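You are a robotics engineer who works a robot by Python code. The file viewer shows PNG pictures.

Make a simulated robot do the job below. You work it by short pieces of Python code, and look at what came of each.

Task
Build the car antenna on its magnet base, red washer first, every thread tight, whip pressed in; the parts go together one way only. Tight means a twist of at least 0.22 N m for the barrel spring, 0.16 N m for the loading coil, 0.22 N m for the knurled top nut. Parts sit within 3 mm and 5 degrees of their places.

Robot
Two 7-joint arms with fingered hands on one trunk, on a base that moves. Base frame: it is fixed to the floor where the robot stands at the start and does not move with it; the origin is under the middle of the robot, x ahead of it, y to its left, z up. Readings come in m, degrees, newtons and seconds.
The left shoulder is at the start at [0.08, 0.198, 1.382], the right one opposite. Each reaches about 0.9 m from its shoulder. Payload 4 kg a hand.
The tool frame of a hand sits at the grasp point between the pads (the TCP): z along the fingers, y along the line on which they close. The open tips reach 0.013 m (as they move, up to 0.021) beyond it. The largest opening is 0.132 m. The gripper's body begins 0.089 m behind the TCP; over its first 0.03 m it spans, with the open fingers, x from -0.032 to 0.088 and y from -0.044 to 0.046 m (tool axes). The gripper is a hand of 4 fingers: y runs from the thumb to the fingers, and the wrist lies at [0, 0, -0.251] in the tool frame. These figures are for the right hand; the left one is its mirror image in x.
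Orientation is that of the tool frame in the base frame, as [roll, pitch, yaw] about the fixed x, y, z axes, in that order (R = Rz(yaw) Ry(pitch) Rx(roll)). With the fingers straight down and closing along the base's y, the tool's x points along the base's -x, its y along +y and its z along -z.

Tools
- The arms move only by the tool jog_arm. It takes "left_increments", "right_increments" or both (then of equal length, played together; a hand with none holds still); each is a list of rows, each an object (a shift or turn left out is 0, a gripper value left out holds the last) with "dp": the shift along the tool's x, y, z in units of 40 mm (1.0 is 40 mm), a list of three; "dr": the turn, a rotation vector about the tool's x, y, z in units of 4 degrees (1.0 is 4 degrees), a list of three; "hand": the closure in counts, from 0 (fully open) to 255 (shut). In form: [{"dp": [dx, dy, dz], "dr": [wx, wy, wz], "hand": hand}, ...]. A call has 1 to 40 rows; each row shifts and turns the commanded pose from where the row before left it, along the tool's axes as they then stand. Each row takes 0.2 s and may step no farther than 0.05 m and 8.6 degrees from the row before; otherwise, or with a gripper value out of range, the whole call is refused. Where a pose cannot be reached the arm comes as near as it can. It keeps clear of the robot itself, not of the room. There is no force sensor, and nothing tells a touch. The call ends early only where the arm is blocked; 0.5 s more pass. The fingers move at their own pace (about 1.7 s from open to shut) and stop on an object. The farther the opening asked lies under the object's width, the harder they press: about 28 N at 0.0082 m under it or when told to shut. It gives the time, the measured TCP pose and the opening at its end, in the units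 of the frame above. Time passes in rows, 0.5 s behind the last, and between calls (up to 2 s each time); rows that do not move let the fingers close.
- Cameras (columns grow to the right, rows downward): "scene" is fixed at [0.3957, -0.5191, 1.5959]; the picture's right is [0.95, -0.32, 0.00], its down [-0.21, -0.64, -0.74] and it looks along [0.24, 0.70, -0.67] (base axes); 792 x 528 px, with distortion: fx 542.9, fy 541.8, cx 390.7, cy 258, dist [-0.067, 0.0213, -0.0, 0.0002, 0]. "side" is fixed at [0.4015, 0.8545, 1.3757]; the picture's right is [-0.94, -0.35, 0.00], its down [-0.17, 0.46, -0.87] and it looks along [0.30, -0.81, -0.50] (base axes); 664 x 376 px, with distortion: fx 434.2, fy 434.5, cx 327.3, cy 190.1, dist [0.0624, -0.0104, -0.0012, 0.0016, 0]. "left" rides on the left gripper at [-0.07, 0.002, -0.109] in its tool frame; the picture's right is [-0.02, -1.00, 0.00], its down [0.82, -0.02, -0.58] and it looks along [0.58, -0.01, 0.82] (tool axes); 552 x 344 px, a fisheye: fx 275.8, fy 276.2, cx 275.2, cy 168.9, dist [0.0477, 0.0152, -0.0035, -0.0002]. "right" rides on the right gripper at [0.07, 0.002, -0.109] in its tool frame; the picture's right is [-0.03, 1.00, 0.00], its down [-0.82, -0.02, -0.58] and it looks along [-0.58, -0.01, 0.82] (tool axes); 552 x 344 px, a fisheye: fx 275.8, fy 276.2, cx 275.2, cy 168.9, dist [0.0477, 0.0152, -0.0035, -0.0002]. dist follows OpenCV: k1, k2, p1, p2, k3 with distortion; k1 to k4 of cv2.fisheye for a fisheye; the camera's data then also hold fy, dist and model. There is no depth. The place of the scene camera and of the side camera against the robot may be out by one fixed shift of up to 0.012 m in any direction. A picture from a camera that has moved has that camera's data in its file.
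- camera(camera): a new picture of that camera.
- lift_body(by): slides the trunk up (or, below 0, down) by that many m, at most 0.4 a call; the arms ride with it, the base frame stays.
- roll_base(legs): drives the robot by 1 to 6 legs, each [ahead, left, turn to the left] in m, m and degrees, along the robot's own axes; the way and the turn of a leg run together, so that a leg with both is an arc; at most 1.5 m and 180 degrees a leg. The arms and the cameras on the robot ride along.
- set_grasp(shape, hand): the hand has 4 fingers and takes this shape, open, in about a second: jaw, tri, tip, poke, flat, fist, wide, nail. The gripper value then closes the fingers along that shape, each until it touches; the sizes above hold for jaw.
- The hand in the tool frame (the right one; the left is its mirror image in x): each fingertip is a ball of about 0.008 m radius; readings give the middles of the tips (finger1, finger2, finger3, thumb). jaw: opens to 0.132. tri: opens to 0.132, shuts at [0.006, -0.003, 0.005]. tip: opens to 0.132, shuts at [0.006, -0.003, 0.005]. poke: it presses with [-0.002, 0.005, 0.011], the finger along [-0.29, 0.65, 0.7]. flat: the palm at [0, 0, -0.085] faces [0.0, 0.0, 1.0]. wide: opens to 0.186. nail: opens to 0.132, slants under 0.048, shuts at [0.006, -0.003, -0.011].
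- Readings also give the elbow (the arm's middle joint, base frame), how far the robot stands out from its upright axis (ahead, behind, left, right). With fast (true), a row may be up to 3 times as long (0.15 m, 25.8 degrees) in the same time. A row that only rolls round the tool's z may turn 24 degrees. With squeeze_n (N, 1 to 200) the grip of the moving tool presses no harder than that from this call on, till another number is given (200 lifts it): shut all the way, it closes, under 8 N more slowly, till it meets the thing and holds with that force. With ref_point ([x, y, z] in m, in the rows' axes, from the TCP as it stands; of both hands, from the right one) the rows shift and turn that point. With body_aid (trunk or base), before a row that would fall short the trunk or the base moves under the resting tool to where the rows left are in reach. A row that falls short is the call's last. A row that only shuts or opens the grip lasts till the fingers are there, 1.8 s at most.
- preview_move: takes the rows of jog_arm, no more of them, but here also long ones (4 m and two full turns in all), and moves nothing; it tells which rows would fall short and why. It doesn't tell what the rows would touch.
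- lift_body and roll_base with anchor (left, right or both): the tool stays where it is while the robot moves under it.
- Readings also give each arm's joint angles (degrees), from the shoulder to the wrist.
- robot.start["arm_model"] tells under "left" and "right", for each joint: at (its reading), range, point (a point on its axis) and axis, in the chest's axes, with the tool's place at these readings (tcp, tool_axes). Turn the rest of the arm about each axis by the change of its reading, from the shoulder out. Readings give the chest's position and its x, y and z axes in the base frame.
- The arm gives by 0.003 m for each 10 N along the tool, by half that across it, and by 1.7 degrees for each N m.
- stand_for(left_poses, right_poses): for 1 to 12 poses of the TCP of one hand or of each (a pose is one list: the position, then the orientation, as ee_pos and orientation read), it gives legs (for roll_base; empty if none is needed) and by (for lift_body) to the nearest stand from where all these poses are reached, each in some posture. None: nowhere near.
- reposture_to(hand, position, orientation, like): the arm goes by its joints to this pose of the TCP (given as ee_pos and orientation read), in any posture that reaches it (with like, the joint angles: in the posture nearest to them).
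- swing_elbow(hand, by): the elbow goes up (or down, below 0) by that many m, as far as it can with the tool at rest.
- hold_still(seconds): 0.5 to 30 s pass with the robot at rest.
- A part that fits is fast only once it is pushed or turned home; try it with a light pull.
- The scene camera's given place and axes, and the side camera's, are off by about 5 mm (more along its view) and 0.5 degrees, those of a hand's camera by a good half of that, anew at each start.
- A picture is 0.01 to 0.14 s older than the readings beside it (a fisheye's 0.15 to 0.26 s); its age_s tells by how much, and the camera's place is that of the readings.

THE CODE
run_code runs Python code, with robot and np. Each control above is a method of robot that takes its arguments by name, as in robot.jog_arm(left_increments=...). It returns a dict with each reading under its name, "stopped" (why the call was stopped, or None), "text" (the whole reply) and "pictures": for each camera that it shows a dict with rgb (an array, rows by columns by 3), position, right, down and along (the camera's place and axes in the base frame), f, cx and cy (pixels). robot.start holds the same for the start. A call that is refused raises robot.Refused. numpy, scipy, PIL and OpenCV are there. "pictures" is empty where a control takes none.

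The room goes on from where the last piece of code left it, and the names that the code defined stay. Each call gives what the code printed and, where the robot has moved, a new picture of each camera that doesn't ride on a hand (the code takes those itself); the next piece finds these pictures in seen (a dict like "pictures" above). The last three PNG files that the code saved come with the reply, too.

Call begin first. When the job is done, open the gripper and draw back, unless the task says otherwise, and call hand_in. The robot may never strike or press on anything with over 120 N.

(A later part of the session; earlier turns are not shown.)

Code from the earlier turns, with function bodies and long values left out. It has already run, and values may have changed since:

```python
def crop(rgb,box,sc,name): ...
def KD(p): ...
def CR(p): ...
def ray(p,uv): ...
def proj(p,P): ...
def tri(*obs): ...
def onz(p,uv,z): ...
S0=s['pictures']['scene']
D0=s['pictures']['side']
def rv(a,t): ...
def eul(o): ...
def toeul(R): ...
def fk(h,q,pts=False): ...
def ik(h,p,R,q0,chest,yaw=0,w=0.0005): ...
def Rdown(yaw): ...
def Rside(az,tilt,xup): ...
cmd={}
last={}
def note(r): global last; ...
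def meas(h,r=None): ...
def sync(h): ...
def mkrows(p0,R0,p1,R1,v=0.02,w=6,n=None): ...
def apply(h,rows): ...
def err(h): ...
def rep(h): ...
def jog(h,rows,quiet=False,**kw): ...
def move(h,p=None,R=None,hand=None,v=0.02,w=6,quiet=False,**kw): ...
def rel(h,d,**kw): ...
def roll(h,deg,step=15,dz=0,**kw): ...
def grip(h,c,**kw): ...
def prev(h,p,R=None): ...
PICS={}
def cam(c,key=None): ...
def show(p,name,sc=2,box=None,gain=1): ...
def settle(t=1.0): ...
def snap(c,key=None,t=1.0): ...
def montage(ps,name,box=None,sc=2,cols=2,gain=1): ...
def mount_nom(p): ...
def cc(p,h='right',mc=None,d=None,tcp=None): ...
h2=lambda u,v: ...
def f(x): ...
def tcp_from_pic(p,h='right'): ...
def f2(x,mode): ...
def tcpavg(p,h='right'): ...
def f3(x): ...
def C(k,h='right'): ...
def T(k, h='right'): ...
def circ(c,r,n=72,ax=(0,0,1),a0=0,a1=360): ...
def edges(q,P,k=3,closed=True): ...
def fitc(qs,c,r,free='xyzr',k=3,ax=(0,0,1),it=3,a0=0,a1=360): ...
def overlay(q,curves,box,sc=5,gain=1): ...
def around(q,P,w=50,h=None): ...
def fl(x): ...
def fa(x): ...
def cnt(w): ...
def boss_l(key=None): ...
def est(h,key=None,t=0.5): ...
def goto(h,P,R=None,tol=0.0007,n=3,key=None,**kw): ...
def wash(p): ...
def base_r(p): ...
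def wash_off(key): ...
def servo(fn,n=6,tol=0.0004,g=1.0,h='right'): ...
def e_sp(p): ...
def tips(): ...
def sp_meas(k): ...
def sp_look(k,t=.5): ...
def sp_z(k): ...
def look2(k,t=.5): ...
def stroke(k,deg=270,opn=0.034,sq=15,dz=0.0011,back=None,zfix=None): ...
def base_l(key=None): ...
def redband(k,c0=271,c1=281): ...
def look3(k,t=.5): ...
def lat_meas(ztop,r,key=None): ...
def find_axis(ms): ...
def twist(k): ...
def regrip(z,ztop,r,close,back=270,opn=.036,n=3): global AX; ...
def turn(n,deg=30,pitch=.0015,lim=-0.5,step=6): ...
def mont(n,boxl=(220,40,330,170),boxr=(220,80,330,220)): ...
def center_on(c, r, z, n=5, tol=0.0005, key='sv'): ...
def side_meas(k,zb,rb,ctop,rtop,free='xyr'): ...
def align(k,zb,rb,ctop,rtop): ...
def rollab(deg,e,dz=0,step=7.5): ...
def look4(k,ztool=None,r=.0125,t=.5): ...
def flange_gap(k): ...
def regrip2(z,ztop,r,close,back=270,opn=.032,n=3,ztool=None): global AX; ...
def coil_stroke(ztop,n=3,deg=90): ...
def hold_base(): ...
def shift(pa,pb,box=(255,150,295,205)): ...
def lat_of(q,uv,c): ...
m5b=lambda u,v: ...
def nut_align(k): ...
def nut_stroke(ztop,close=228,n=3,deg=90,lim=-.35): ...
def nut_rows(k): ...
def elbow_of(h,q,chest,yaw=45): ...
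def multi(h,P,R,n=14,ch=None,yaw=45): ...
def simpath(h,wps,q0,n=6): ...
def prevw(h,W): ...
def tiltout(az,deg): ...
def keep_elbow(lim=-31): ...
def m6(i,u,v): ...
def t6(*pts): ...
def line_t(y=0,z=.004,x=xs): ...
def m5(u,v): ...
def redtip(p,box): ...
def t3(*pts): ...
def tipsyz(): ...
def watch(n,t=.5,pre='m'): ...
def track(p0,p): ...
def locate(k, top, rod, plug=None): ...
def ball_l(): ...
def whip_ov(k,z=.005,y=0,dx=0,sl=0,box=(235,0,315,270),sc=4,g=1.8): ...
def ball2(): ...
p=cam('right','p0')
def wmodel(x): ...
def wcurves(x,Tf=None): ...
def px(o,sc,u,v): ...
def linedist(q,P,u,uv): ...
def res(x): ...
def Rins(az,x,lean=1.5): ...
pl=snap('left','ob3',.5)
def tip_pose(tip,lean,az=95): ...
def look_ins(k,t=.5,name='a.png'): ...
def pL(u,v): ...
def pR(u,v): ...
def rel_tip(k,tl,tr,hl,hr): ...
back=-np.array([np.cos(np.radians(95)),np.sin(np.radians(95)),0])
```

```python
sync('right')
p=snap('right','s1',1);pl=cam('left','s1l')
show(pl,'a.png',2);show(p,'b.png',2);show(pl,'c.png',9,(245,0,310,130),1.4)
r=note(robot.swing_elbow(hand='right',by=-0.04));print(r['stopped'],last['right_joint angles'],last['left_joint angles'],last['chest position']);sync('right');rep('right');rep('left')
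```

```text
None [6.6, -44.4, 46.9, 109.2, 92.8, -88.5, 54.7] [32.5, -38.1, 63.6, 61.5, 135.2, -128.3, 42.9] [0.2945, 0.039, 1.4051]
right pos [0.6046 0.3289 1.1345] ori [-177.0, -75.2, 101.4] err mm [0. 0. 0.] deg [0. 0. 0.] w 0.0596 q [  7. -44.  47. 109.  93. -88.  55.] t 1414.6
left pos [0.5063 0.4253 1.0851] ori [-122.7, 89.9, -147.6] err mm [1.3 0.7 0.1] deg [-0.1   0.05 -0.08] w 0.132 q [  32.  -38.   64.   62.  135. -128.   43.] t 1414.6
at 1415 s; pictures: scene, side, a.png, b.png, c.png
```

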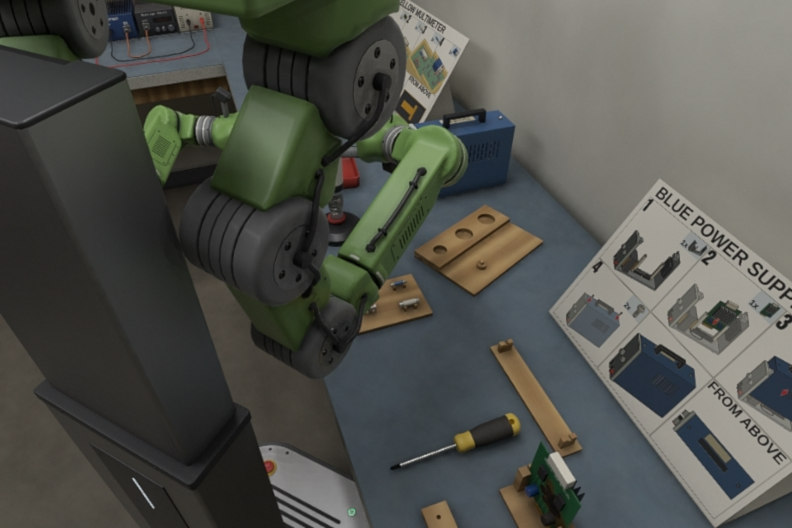

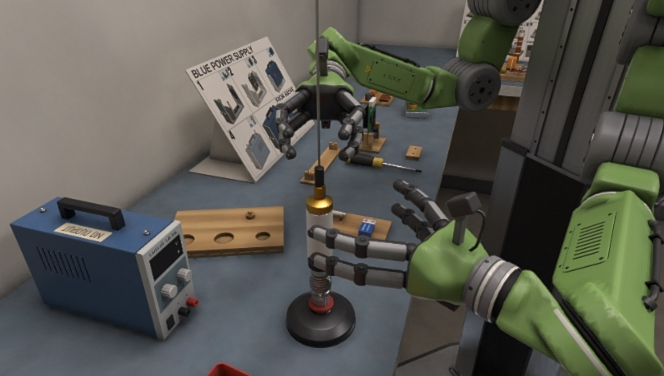

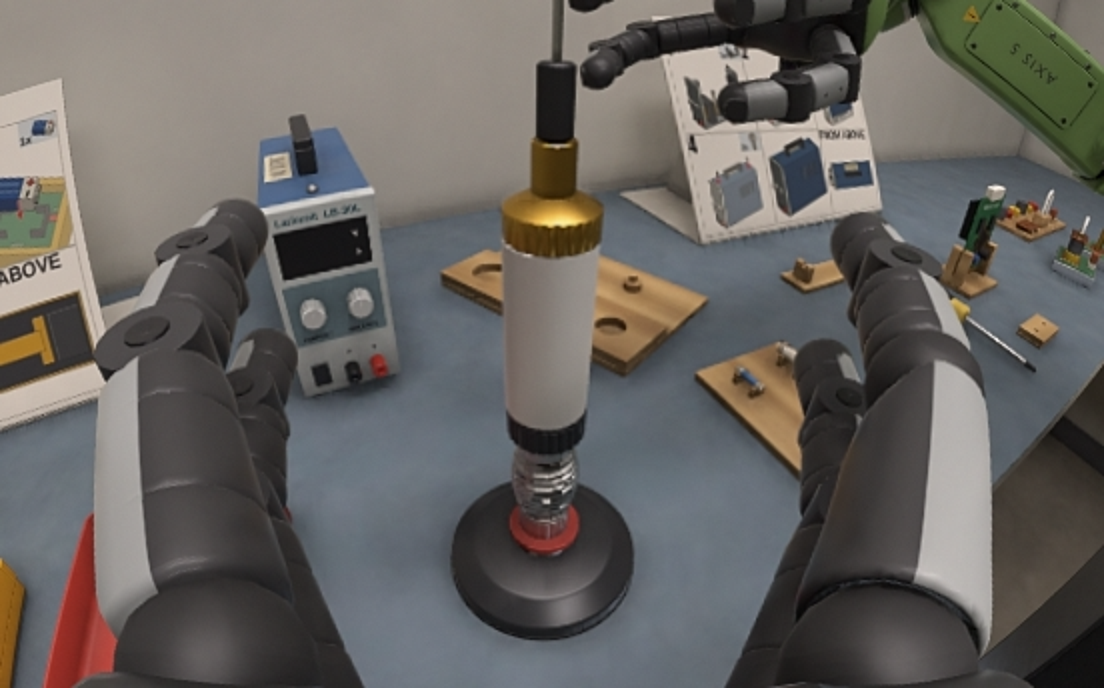

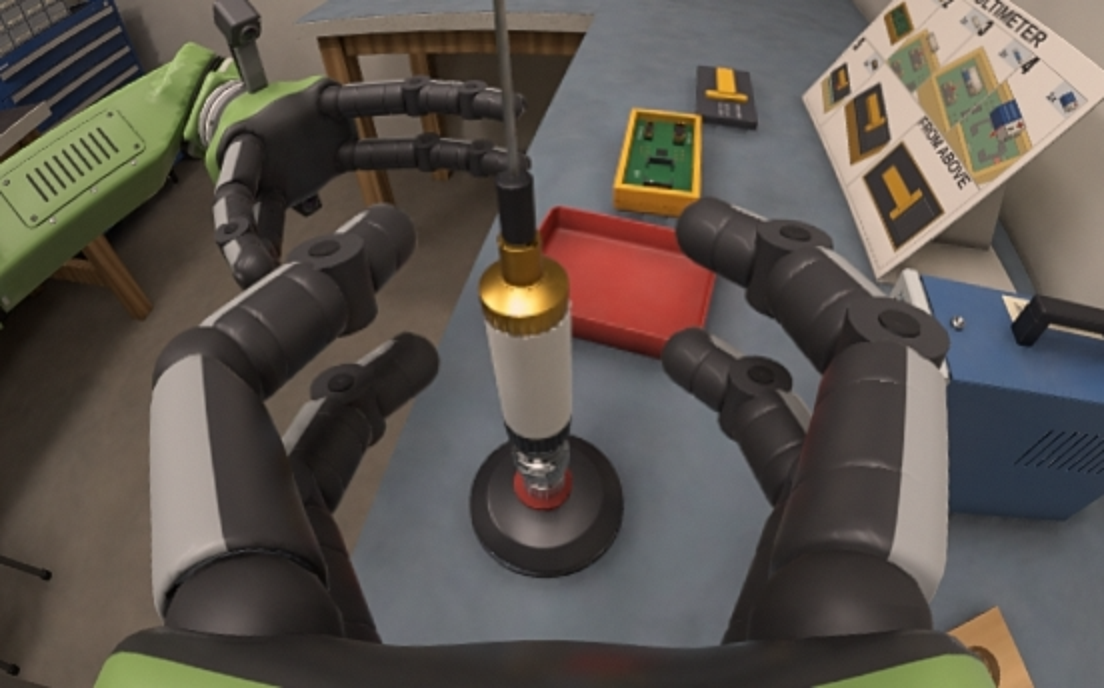

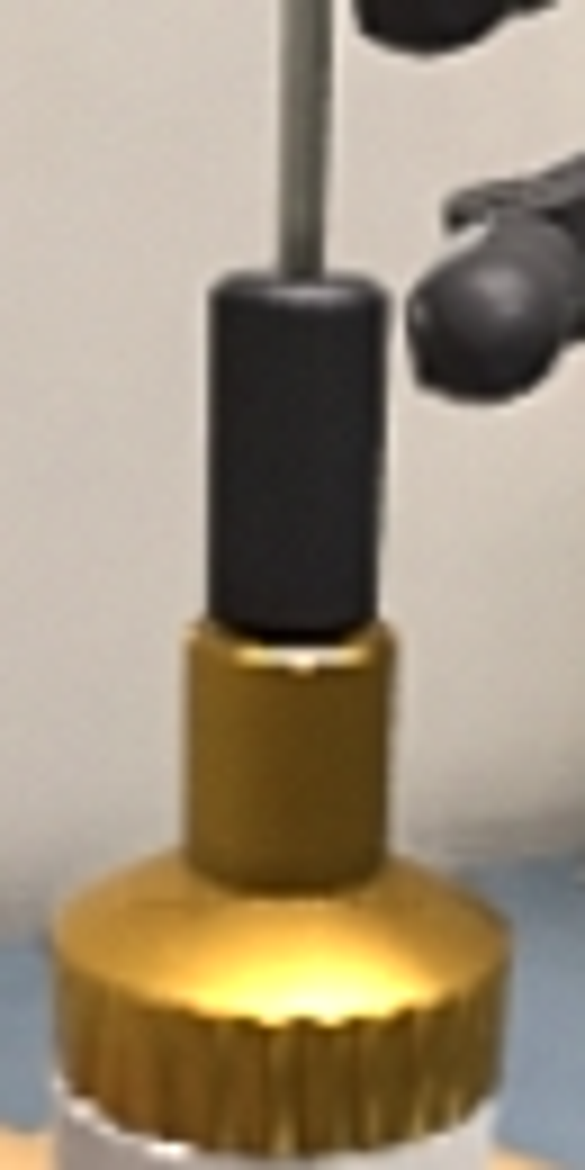

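```python
ql=C('s1l','left');qr=C('s1')
top,e1=tri((ql,px((245,0),9,300,283)),(qr,h2(514,178)));nut,e2=tri((ql,px((245,0),9,292,632)),(qr,h2(519,240)))
print('sleeve top',top,e1,'nut top',nut,e2,'length mm',(top-nut)*1000)
# tilt of the rod, from its line in both hand cameras
def plane(q,a,b): return np.cross(ray(q,a)[1],ray(q,b)[1])
u=np.cross(plane(ql,px((245,0),9,306,2),px((245,0),9,293,620)),plane(qr,h2(498,2),h2(519,238)));u/=np.linalg.norm(u)*np.sign(u[2]);print('whip axis',u,'tilt deg',np.degrees(np.arccos(u[2])))
r=note(robot.roll_base(legs=[[-0.15,0,0]]));print(r['stopped'],last['robot x, y, heading'],last['left_ee_pos'],last['right_ee_pos'])
sync('left');sync('right');grip('right',0,quiet=True);settle(3)
sc=cam('scene','fin');sd=cam('side','fins');pl=cam('left','finl')
montage([S0,sc],'a.png',None,1,cols=2);montage([D0,sd],'b.png',None,1.2,cols=2);show(pl,'c.png',2)
```

```text
sleeve top [0.5773 0.3914 1.1291] [0.0001, 0.0001] nut top [0.5773 0.3909 1.103 ] [0.0004, 0.0004] length mm [ 0.0493  0.4606 26.1364]
whip axis [0.0032 0.0088 1.    ] tilt deg 0.5372408355611756
None [0.1883, -0.0634, 44.9] [0.4041, 0.3244, 1.0834] [0.5036, 0.2275, 1.1326]
at 1421 s; pictures: scene, side, a.png, b.png, c.png
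```

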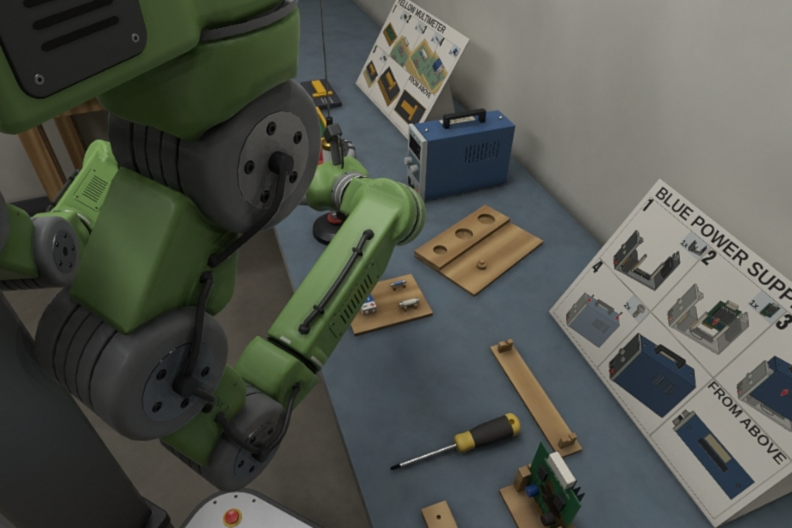

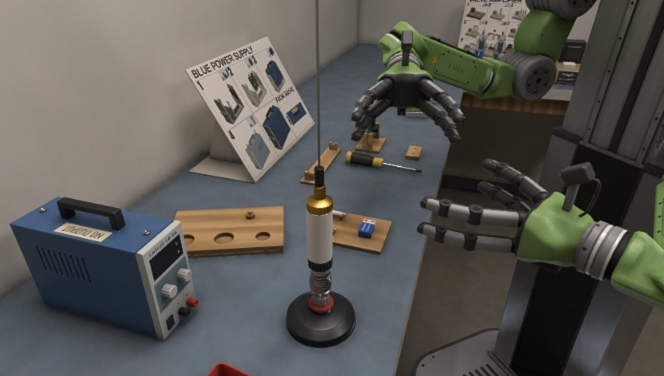

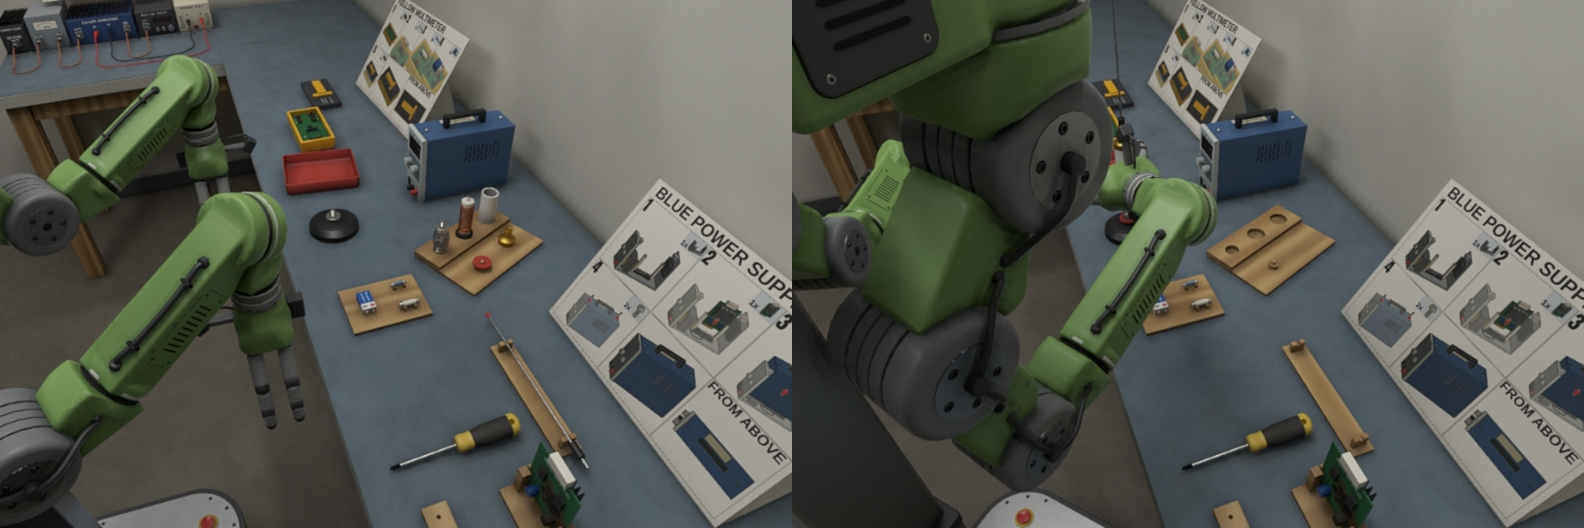

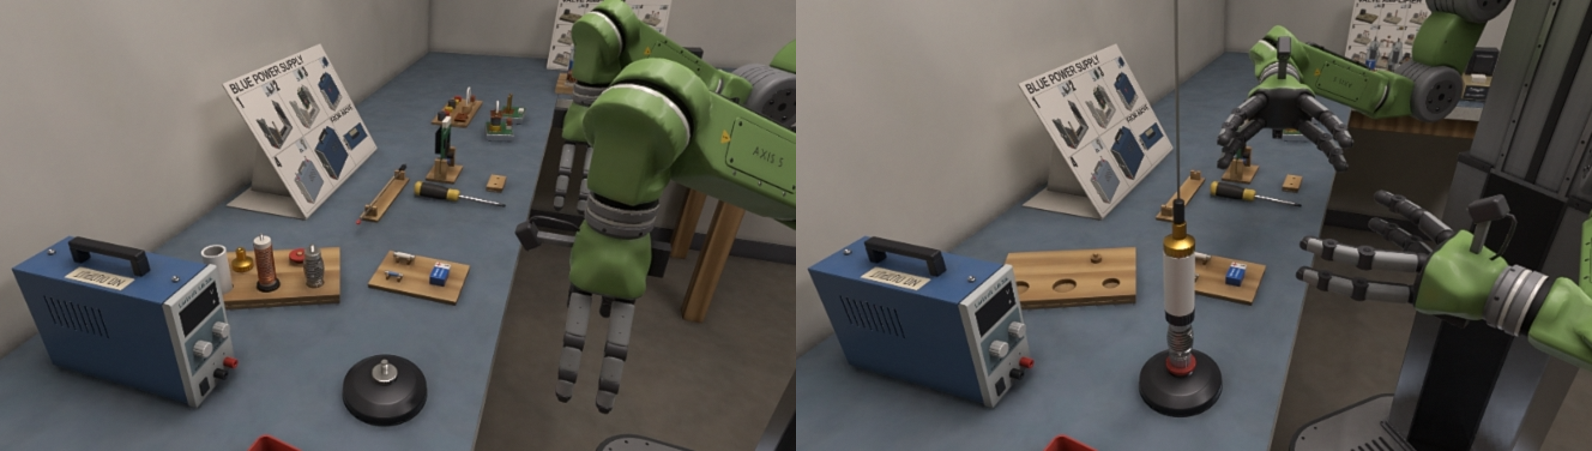

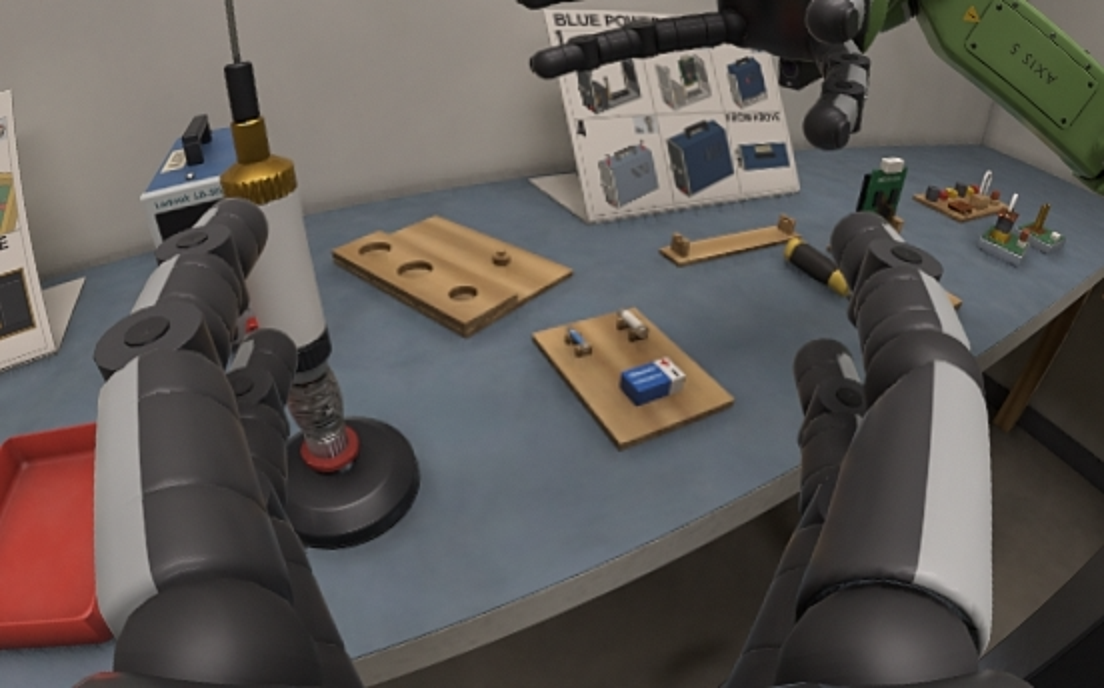

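Request:
hand_in()

```text
Handed in.
```

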